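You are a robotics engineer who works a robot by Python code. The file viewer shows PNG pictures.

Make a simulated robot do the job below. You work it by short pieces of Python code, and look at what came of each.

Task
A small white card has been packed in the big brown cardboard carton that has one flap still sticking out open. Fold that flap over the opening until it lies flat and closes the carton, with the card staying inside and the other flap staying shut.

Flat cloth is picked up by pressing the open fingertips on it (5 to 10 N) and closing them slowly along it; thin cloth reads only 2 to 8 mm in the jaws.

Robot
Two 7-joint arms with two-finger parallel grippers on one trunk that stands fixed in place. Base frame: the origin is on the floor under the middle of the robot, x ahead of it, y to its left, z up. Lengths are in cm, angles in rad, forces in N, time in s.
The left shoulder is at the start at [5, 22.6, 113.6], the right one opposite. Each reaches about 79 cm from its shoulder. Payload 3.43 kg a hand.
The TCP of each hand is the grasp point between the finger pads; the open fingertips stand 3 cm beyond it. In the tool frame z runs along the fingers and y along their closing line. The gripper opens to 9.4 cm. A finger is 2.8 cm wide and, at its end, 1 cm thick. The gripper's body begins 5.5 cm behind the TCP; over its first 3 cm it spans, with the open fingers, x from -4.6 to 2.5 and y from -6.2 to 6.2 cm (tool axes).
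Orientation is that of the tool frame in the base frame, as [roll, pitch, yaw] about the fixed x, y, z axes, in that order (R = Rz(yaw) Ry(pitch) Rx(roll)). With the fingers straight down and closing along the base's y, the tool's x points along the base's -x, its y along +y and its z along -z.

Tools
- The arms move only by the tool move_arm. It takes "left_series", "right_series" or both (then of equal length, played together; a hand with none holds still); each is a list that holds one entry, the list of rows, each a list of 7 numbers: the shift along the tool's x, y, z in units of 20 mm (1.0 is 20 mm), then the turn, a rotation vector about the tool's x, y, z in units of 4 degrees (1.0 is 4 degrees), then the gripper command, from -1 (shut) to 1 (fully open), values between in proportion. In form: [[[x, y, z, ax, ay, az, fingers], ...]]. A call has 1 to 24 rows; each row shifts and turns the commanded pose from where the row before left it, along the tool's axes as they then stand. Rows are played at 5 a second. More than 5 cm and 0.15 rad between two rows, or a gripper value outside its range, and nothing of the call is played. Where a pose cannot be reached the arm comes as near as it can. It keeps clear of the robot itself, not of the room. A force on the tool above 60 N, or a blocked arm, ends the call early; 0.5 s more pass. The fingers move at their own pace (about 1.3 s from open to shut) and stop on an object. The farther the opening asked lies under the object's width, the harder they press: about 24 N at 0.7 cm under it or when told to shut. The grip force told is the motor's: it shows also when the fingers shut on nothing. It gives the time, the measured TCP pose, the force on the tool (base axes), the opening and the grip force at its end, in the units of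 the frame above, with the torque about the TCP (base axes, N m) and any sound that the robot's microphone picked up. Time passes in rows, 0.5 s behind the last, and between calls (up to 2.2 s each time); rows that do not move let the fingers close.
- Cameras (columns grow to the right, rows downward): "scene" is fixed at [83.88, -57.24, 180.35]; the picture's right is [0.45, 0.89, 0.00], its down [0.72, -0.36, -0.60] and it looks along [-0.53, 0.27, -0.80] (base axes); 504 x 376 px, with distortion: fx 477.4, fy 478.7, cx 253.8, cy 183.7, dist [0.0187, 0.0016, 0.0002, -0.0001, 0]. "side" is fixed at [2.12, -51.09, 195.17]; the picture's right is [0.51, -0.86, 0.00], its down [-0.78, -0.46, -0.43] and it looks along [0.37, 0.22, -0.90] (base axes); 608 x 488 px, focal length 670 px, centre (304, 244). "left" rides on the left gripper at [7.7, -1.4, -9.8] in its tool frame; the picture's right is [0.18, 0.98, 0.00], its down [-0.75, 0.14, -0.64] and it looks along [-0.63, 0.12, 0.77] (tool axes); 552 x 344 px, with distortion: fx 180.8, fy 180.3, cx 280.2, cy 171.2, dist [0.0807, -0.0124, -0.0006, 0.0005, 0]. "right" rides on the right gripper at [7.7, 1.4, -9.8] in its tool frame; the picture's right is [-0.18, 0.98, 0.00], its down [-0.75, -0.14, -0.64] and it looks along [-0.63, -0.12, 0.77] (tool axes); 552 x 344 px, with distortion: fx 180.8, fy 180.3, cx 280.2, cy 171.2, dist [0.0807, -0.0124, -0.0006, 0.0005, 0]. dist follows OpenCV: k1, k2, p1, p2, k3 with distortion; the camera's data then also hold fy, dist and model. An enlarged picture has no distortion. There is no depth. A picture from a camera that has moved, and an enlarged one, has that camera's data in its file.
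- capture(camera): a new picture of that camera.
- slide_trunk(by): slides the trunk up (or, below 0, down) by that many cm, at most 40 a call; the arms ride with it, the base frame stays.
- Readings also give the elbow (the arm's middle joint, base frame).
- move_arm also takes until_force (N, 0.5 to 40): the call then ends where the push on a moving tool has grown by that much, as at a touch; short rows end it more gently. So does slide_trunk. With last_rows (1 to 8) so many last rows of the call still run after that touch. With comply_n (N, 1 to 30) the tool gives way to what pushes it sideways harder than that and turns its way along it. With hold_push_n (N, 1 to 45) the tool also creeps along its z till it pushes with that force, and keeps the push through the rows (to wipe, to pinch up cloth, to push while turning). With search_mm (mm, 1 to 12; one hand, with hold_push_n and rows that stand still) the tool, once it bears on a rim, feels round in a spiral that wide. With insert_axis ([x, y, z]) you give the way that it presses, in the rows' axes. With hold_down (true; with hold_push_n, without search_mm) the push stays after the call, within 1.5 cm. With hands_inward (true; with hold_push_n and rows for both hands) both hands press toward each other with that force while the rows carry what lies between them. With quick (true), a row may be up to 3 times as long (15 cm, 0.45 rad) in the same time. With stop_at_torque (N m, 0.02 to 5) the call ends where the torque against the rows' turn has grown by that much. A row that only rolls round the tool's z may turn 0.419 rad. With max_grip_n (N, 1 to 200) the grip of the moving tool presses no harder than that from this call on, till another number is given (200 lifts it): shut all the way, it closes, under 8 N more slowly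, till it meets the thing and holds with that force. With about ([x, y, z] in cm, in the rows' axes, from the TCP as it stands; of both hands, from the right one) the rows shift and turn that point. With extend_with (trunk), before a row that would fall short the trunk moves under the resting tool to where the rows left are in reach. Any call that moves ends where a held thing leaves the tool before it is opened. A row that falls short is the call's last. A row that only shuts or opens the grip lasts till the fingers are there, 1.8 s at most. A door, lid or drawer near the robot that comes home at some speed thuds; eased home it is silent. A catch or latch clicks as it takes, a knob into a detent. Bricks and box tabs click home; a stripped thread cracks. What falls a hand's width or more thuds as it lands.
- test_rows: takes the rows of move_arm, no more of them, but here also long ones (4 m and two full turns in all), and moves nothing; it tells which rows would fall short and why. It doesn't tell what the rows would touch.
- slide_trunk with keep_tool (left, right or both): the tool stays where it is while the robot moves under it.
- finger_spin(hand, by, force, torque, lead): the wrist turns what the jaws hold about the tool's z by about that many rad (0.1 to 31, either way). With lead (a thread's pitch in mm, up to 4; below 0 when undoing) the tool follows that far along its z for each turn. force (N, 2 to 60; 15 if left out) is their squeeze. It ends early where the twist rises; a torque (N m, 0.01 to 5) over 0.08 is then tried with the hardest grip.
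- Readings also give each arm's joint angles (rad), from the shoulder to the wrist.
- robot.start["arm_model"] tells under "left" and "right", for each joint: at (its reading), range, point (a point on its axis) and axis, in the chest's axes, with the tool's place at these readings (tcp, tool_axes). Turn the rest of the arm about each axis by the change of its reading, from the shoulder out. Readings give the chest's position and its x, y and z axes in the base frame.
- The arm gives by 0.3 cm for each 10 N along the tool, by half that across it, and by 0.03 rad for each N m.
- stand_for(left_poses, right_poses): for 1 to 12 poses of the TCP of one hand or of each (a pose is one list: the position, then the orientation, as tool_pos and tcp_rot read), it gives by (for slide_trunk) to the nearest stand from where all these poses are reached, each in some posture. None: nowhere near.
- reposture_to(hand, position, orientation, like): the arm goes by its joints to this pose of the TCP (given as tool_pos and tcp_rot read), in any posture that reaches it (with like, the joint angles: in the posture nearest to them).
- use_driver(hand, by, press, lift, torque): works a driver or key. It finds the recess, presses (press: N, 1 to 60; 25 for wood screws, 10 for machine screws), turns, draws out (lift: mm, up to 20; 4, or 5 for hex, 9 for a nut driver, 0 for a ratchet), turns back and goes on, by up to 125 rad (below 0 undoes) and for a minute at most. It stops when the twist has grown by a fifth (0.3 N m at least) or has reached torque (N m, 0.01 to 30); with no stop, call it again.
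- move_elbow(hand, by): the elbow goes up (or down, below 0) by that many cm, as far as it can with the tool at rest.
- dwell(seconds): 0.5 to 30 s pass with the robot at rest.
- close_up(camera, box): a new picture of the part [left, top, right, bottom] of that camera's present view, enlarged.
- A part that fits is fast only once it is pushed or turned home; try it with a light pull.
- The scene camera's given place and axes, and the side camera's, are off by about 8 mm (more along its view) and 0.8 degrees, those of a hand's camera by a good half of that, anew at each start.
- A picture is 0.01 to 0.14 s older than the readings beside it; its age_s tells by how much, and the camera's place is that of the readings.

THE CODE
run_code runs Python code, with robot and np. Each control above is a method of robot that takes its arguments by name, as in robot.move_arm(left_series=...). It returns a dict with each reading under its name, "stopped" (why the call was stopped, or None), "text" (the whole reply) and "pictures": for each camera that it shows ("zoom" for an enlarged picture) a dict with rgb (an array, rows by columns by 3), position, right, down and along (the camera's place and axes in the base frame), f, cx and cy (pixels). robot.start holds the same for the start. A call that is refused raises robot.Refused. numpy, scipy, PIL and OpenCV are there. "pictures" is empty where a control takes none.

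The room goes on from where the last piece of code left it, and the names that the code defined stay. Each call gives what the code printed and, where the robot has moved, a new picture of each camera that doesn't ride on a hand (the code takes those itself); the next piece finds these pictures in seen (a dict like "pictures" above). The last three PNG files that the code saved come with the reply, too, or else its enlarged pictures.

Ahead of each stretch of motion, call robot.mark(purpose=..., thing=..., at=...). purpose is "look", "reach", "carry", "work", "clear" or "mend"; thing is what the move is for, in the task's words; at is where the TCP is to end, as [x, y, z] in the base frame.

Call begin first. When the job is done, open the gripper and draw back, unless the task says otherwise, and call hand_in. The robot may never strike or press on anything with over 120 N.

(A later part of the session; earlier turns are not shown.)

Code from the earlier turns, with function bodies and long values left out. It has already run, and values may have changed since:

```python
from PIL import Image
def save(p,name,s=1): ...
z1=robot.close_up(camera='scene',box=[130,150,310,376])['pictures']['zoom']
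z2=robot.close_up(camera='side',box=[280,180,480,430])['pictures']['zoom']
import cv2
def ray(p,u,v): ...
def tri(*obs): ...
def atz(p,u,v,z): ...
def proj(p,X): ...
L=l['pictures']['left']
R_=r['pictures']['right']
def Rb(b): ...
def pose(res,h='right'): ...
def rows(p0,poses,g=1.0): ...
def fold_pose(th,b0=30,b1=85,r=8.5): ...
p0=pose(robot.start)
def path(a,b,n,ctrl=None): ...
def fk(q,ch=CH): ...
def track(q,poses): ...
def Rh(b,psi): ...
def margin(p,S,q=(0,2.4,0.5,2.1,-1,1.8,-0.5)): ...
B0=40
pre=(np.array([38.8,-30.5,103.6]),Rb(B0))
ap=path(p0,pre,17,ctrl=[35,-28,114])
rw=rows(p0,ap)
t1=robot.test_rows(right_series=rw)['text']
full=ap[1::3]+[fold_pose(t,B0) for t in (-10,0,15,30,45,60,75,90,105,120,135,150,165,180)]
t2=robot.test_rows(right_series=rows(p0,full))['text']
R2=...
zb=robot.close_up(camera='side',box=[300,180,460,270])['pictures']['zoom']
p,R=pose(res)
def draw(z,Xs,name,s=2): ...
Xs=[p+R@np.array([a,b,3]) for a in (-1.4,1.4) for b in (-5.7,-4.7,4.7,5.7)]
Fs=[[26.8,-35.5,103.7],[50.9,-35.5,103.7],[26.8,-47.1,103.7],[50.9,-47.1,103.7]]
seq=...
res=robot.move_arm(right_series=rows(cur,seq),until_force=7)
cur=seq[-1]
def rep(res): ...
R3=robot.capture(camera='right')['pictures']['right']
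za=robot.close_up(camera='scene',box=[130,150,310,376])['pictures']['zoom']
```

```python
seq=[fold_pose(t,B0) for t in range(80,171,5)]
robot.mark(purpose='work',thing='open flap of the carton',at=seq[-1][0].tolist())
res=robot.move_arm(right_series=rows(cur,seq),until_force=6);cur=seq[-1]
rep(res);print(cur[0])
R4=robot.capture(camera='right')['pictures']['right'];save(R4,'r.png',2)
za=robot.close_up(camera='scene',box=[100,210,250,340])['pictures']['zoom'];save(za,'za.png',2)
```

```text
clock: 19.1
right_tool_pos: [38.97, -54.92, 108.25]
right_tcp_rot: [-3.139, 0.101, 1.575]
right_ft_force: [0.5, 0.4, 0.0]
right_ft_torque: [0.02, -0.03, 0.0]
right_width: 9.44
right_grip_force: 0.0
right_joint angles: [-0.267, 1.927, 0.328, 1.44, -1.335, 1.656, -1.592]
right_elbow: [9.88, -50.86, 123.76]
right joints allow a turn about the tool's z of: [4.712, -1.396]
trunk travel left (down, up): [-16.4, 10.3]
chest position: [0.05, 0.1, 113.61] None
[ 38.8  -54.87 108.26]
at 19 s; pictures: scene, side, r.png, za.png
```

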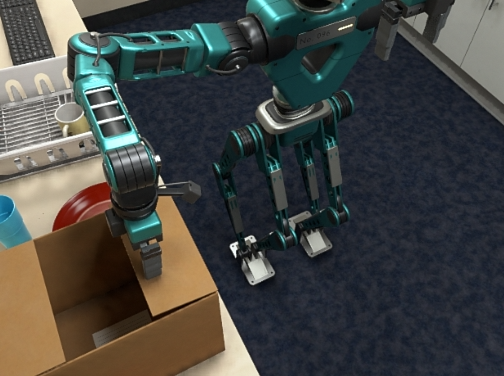

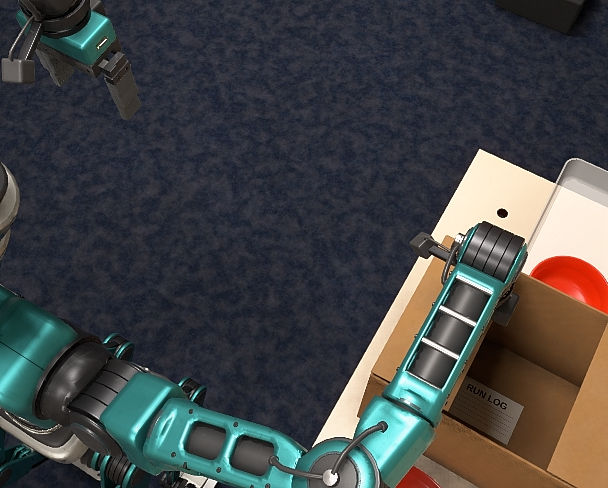

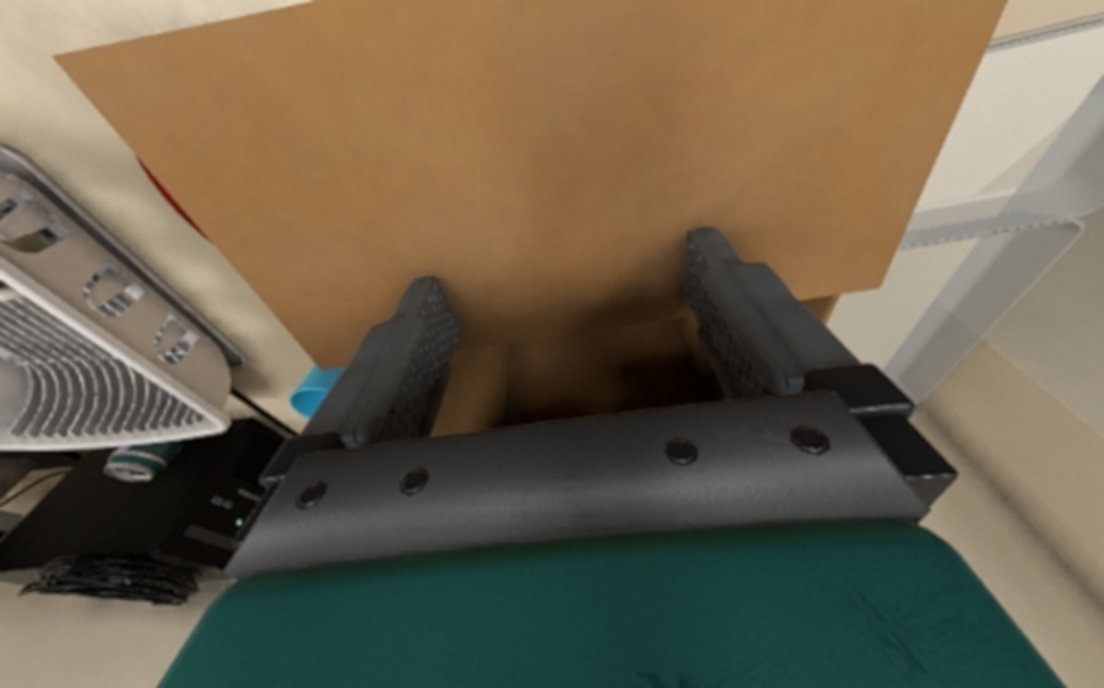

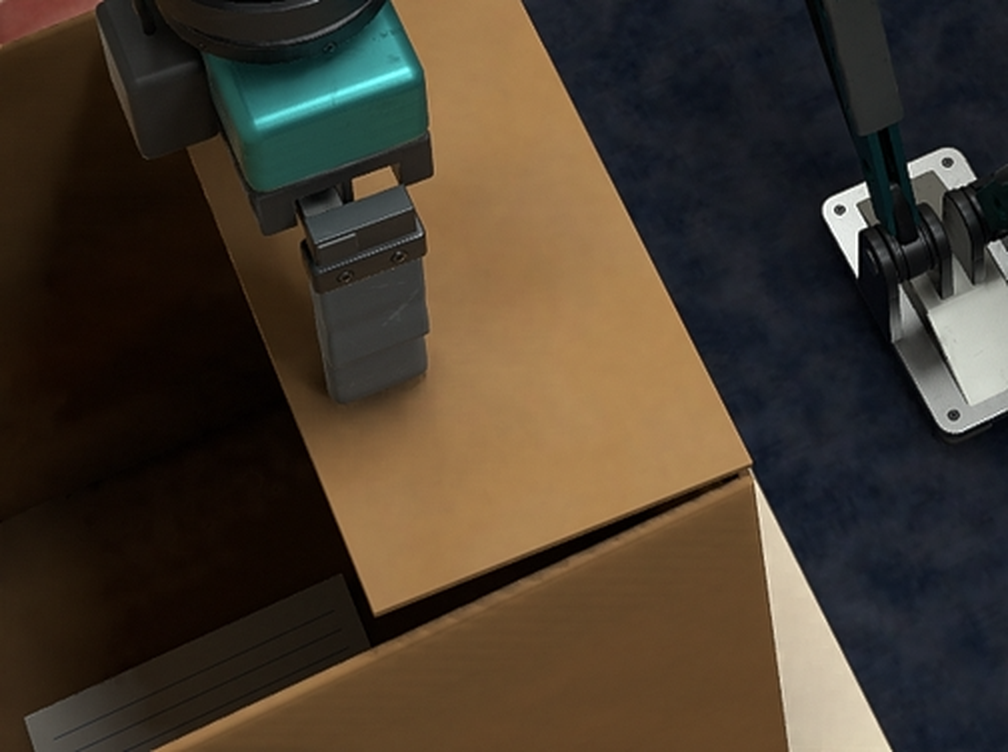

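```python
seq=[fold_pose(t,B0) for t in (172,174,176,177,178,179,180,181)]
robot.mark(purpose='work',thing='open flap of the carton',at=seq[-1][0].tolist())
res=robot.move_arm(right_series=rows(cur,seq),until_force=4);cur=seq[-1]
rep(res);print(cur[0])
za=robot.close_up(camera='scene',box=[100,210,250,340])['pictures']['zoom'];save(za,'za.png',2)
zb=robot.close_up(camera='scene',box=[30,270,230,376])['pictures']['zoom'];save(zb,'zb.png',2)
```

```text
clock: 21.1
right_tool_pos: [38.99, -55.12, 107.06]
right_tcp_rot: [-3.14, 0.092, 1.573]
right_ft_force: [0.0, 1.0, 0.5]
right_ft_torque: [0.04, 0.07, -0.01]
right_width: 9.44
right_grip_force: 0.1
right_joint angles: [-0.269, 1.906, 0.316, 1.45, -1.346, 1.637, -1.59]
right_elbow: [9.67, -51.09, 122.98]
right joints allow a turn about the tool's z of: [4.887, -1.396]
trunk travel left (down, up): [-16.4, 10.3]
chest position: [0.05, 0.11, 113.61]
stopped in row 8 (right hand): the force on the tool changed by as much as was asked; the commanded pose now lies on the row's line, as far along as the tool got stopped in row 8 (right hand): the force on the tool changed by as much as was asked; the commanded pose now lies on the row's line, as far along as the tool got
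[ 38.8  -55.09 106.69]
at 21 s; pictures: scene, side, za.png, zb.png
```

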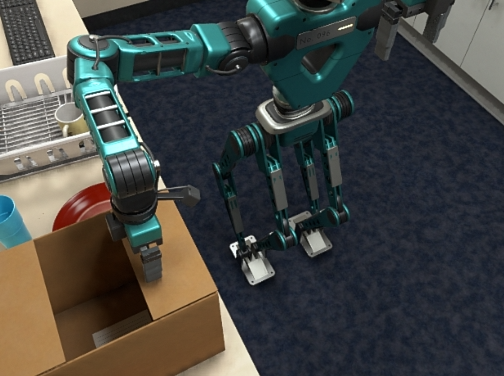

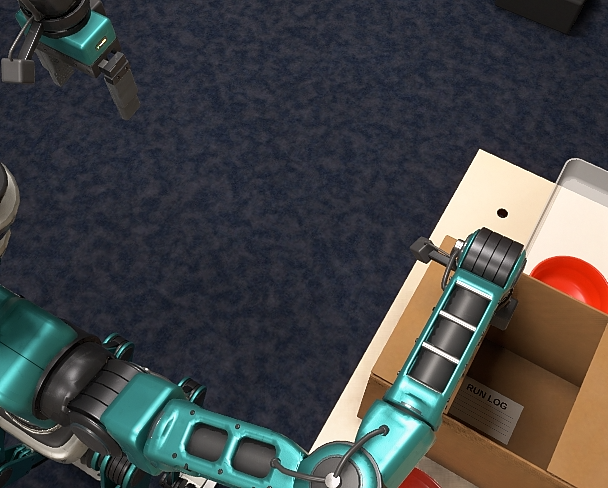

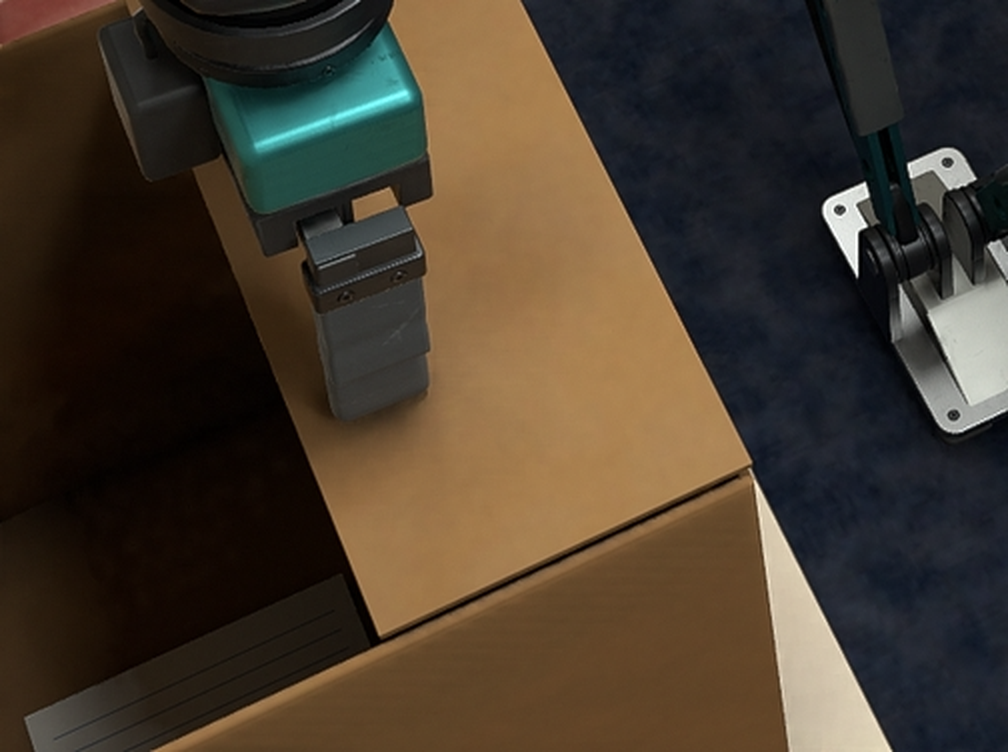

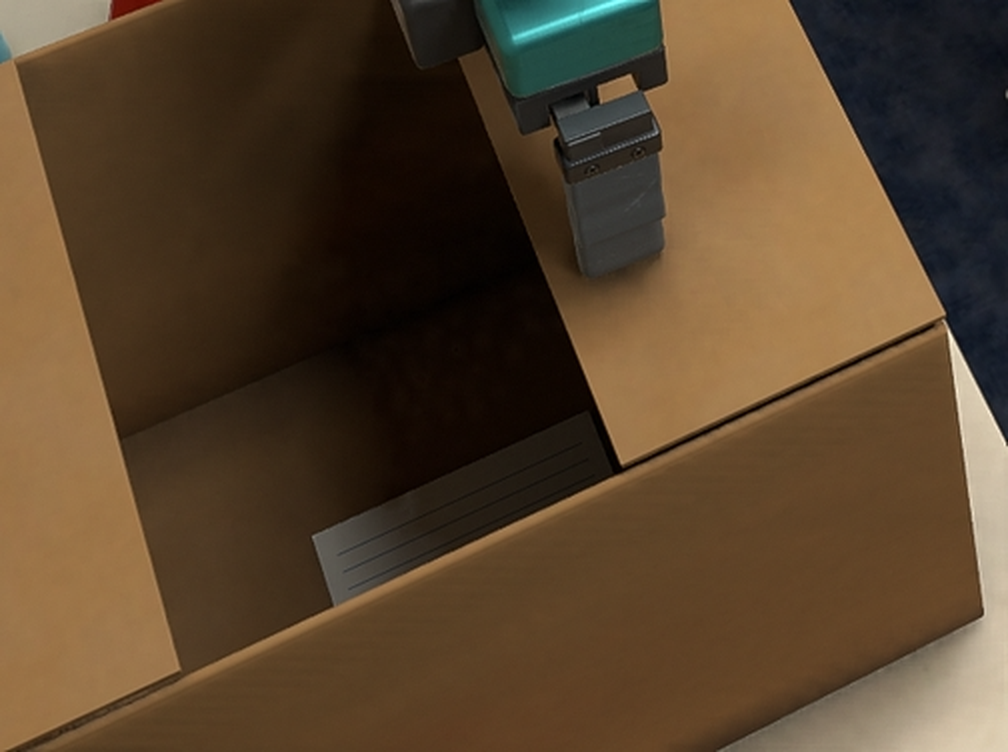

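```python
cur=pose(res)
end=(np.array([32.,-36.,123.]),cur[1])
seq=path(cur,end,12,ctrl=[39,-55,122])
rw=rows(cur,seq)
t=robot.test_rows(right_series=rw)['text'];print(t)
if 'every row' in t:
    robot.mark(purpose='clear',thing='folded flap of the carton',at=end[0].tolist())
    res=robot.move_arm(right_series=rw);rep(res)
    za=robot.close_up(camera='scene',box=[20,176,240,376])['pictures']['zoom'];save(za,'za.png',2)
    zb=robot.close_up(camera='side',box=[340,220,608,488])['pictures']['zoom'];save(zb,'zb.png',2)
    zc=robot.close_up(camera='scene',box=[100,210,250,340])['pictures']['zoom'];save(zc,'zc.png',2)
```

```text
every row is in reach
clock: 24.0
right_tool_pos: [31.85, -36.07, 122.98]
right_tcp_rot: [-3.141, 0.086, 1.571]
right_ft_force: [0.4, -1.0, 0.5]
right_ft_torque: [-0.04, 0.0, -0.02]
right_width: 9.44
right_grip_force: 0.1
right_joint angles: [0.096, 2.328, 0.34, 1.78, -0.805, 1.785, -1.196]
right_elbow: [4.71, -44.45, 135.09]
right joints allow a turn about the tool's z of: [4.363, -1.92]
trunk travel left (down, up): [-16.4, 10.3]
chest position: [-0.1, 0.0, 113.76] None
at 24 s; pictures: scene, side, za.png, zb.png, zc.png
```

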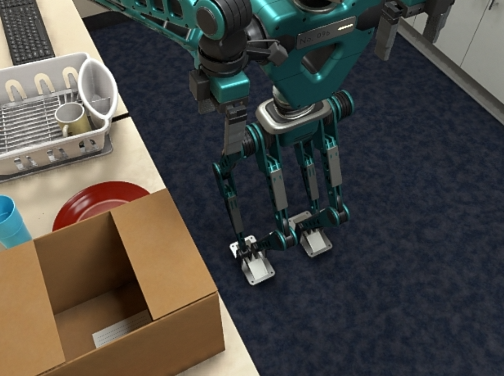

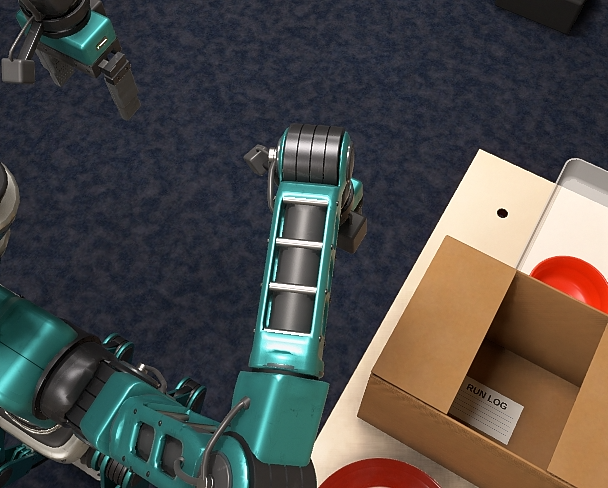

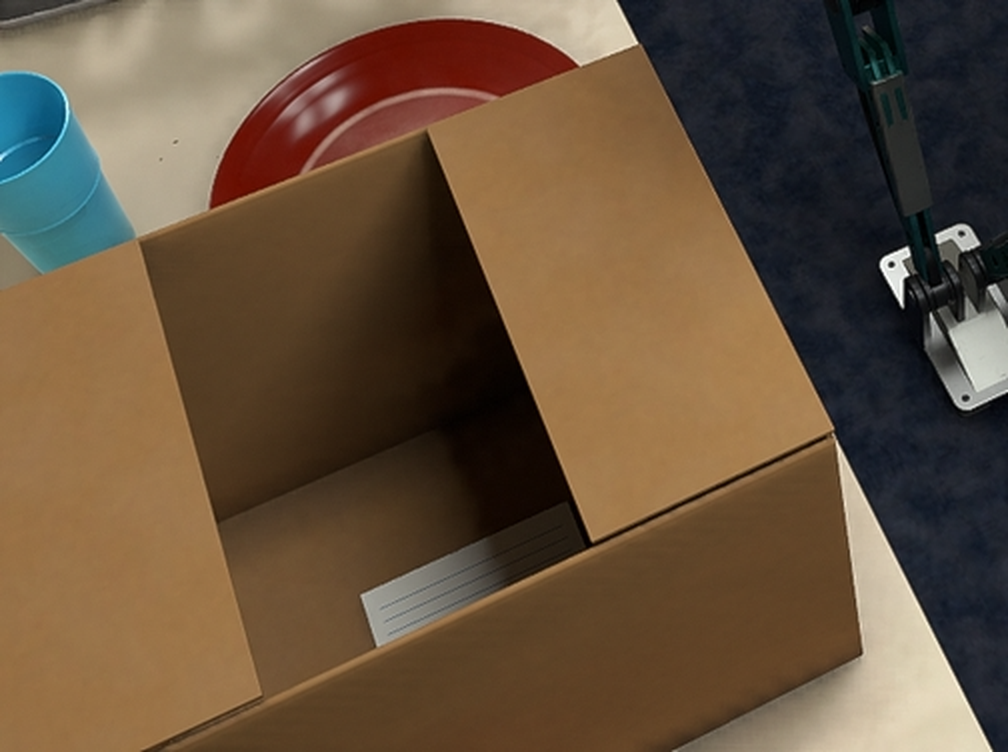

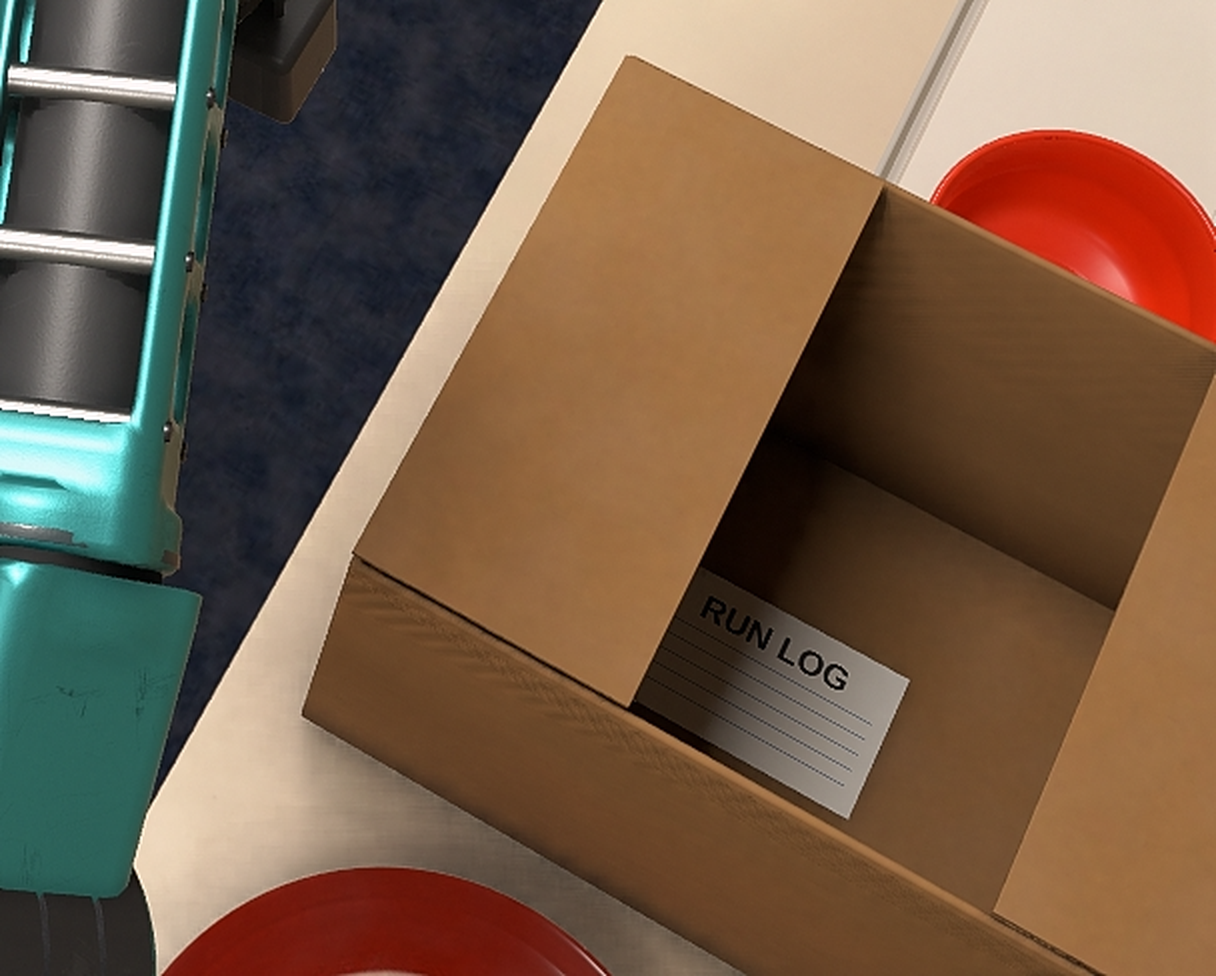

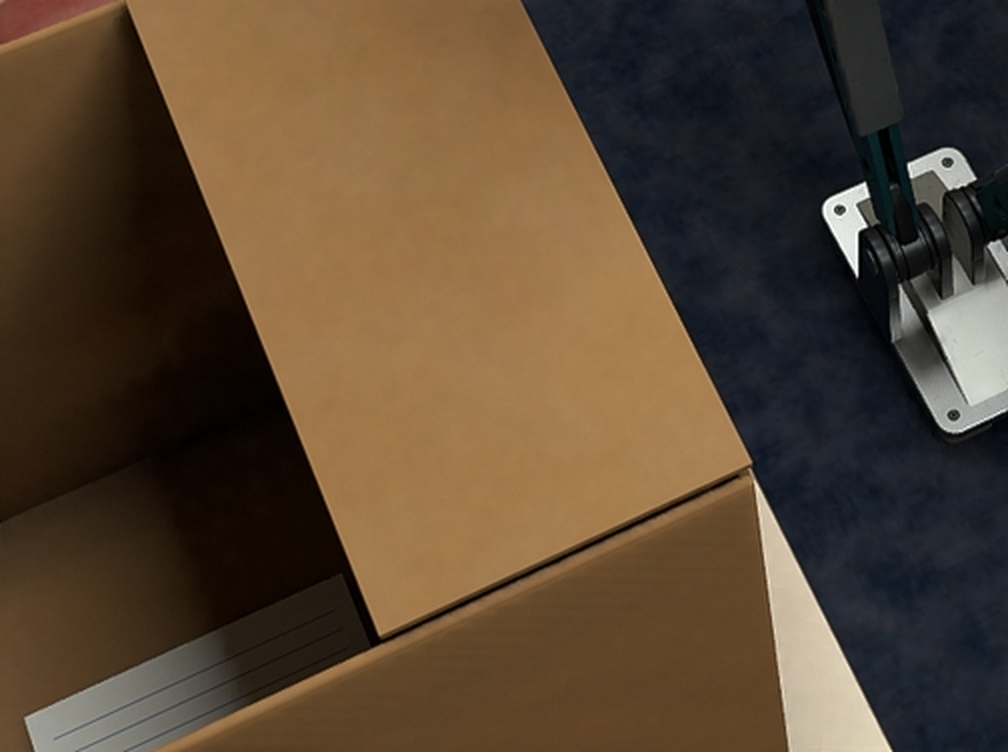

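```python
for k,a,b in (('hinge near',(641,44),(352,552)),('hinge far',(834,429),(628,56)),('edge near',(427,129),(630,706)),('edge far',(593,541),(886,180)),('other flap edge near',(135,237),(993,912))):
    print(k,*tri((za,a[0]/2,a[1]/2),(zb,b[0]/2,b[1]/2)))
```

```text
hinge near [ 27.03 -47.21 104.64] [0.22, 0.22]
hinge far [ 51.09 -47.18 104.81] [0.19, 0.19]
edge near [ 27.17 -58.66 104.68] [0.2, 0.2]
edge far [ 51.2  -58.51 105.08] [0.21, 0.21]
other flap edge near [ 27.1  -72.82 104.99] [0.28, 0.28]
at 24 s; pictures: none, as the robot has not moved
```

Request:
hand_in()

```text
Handed in.
```

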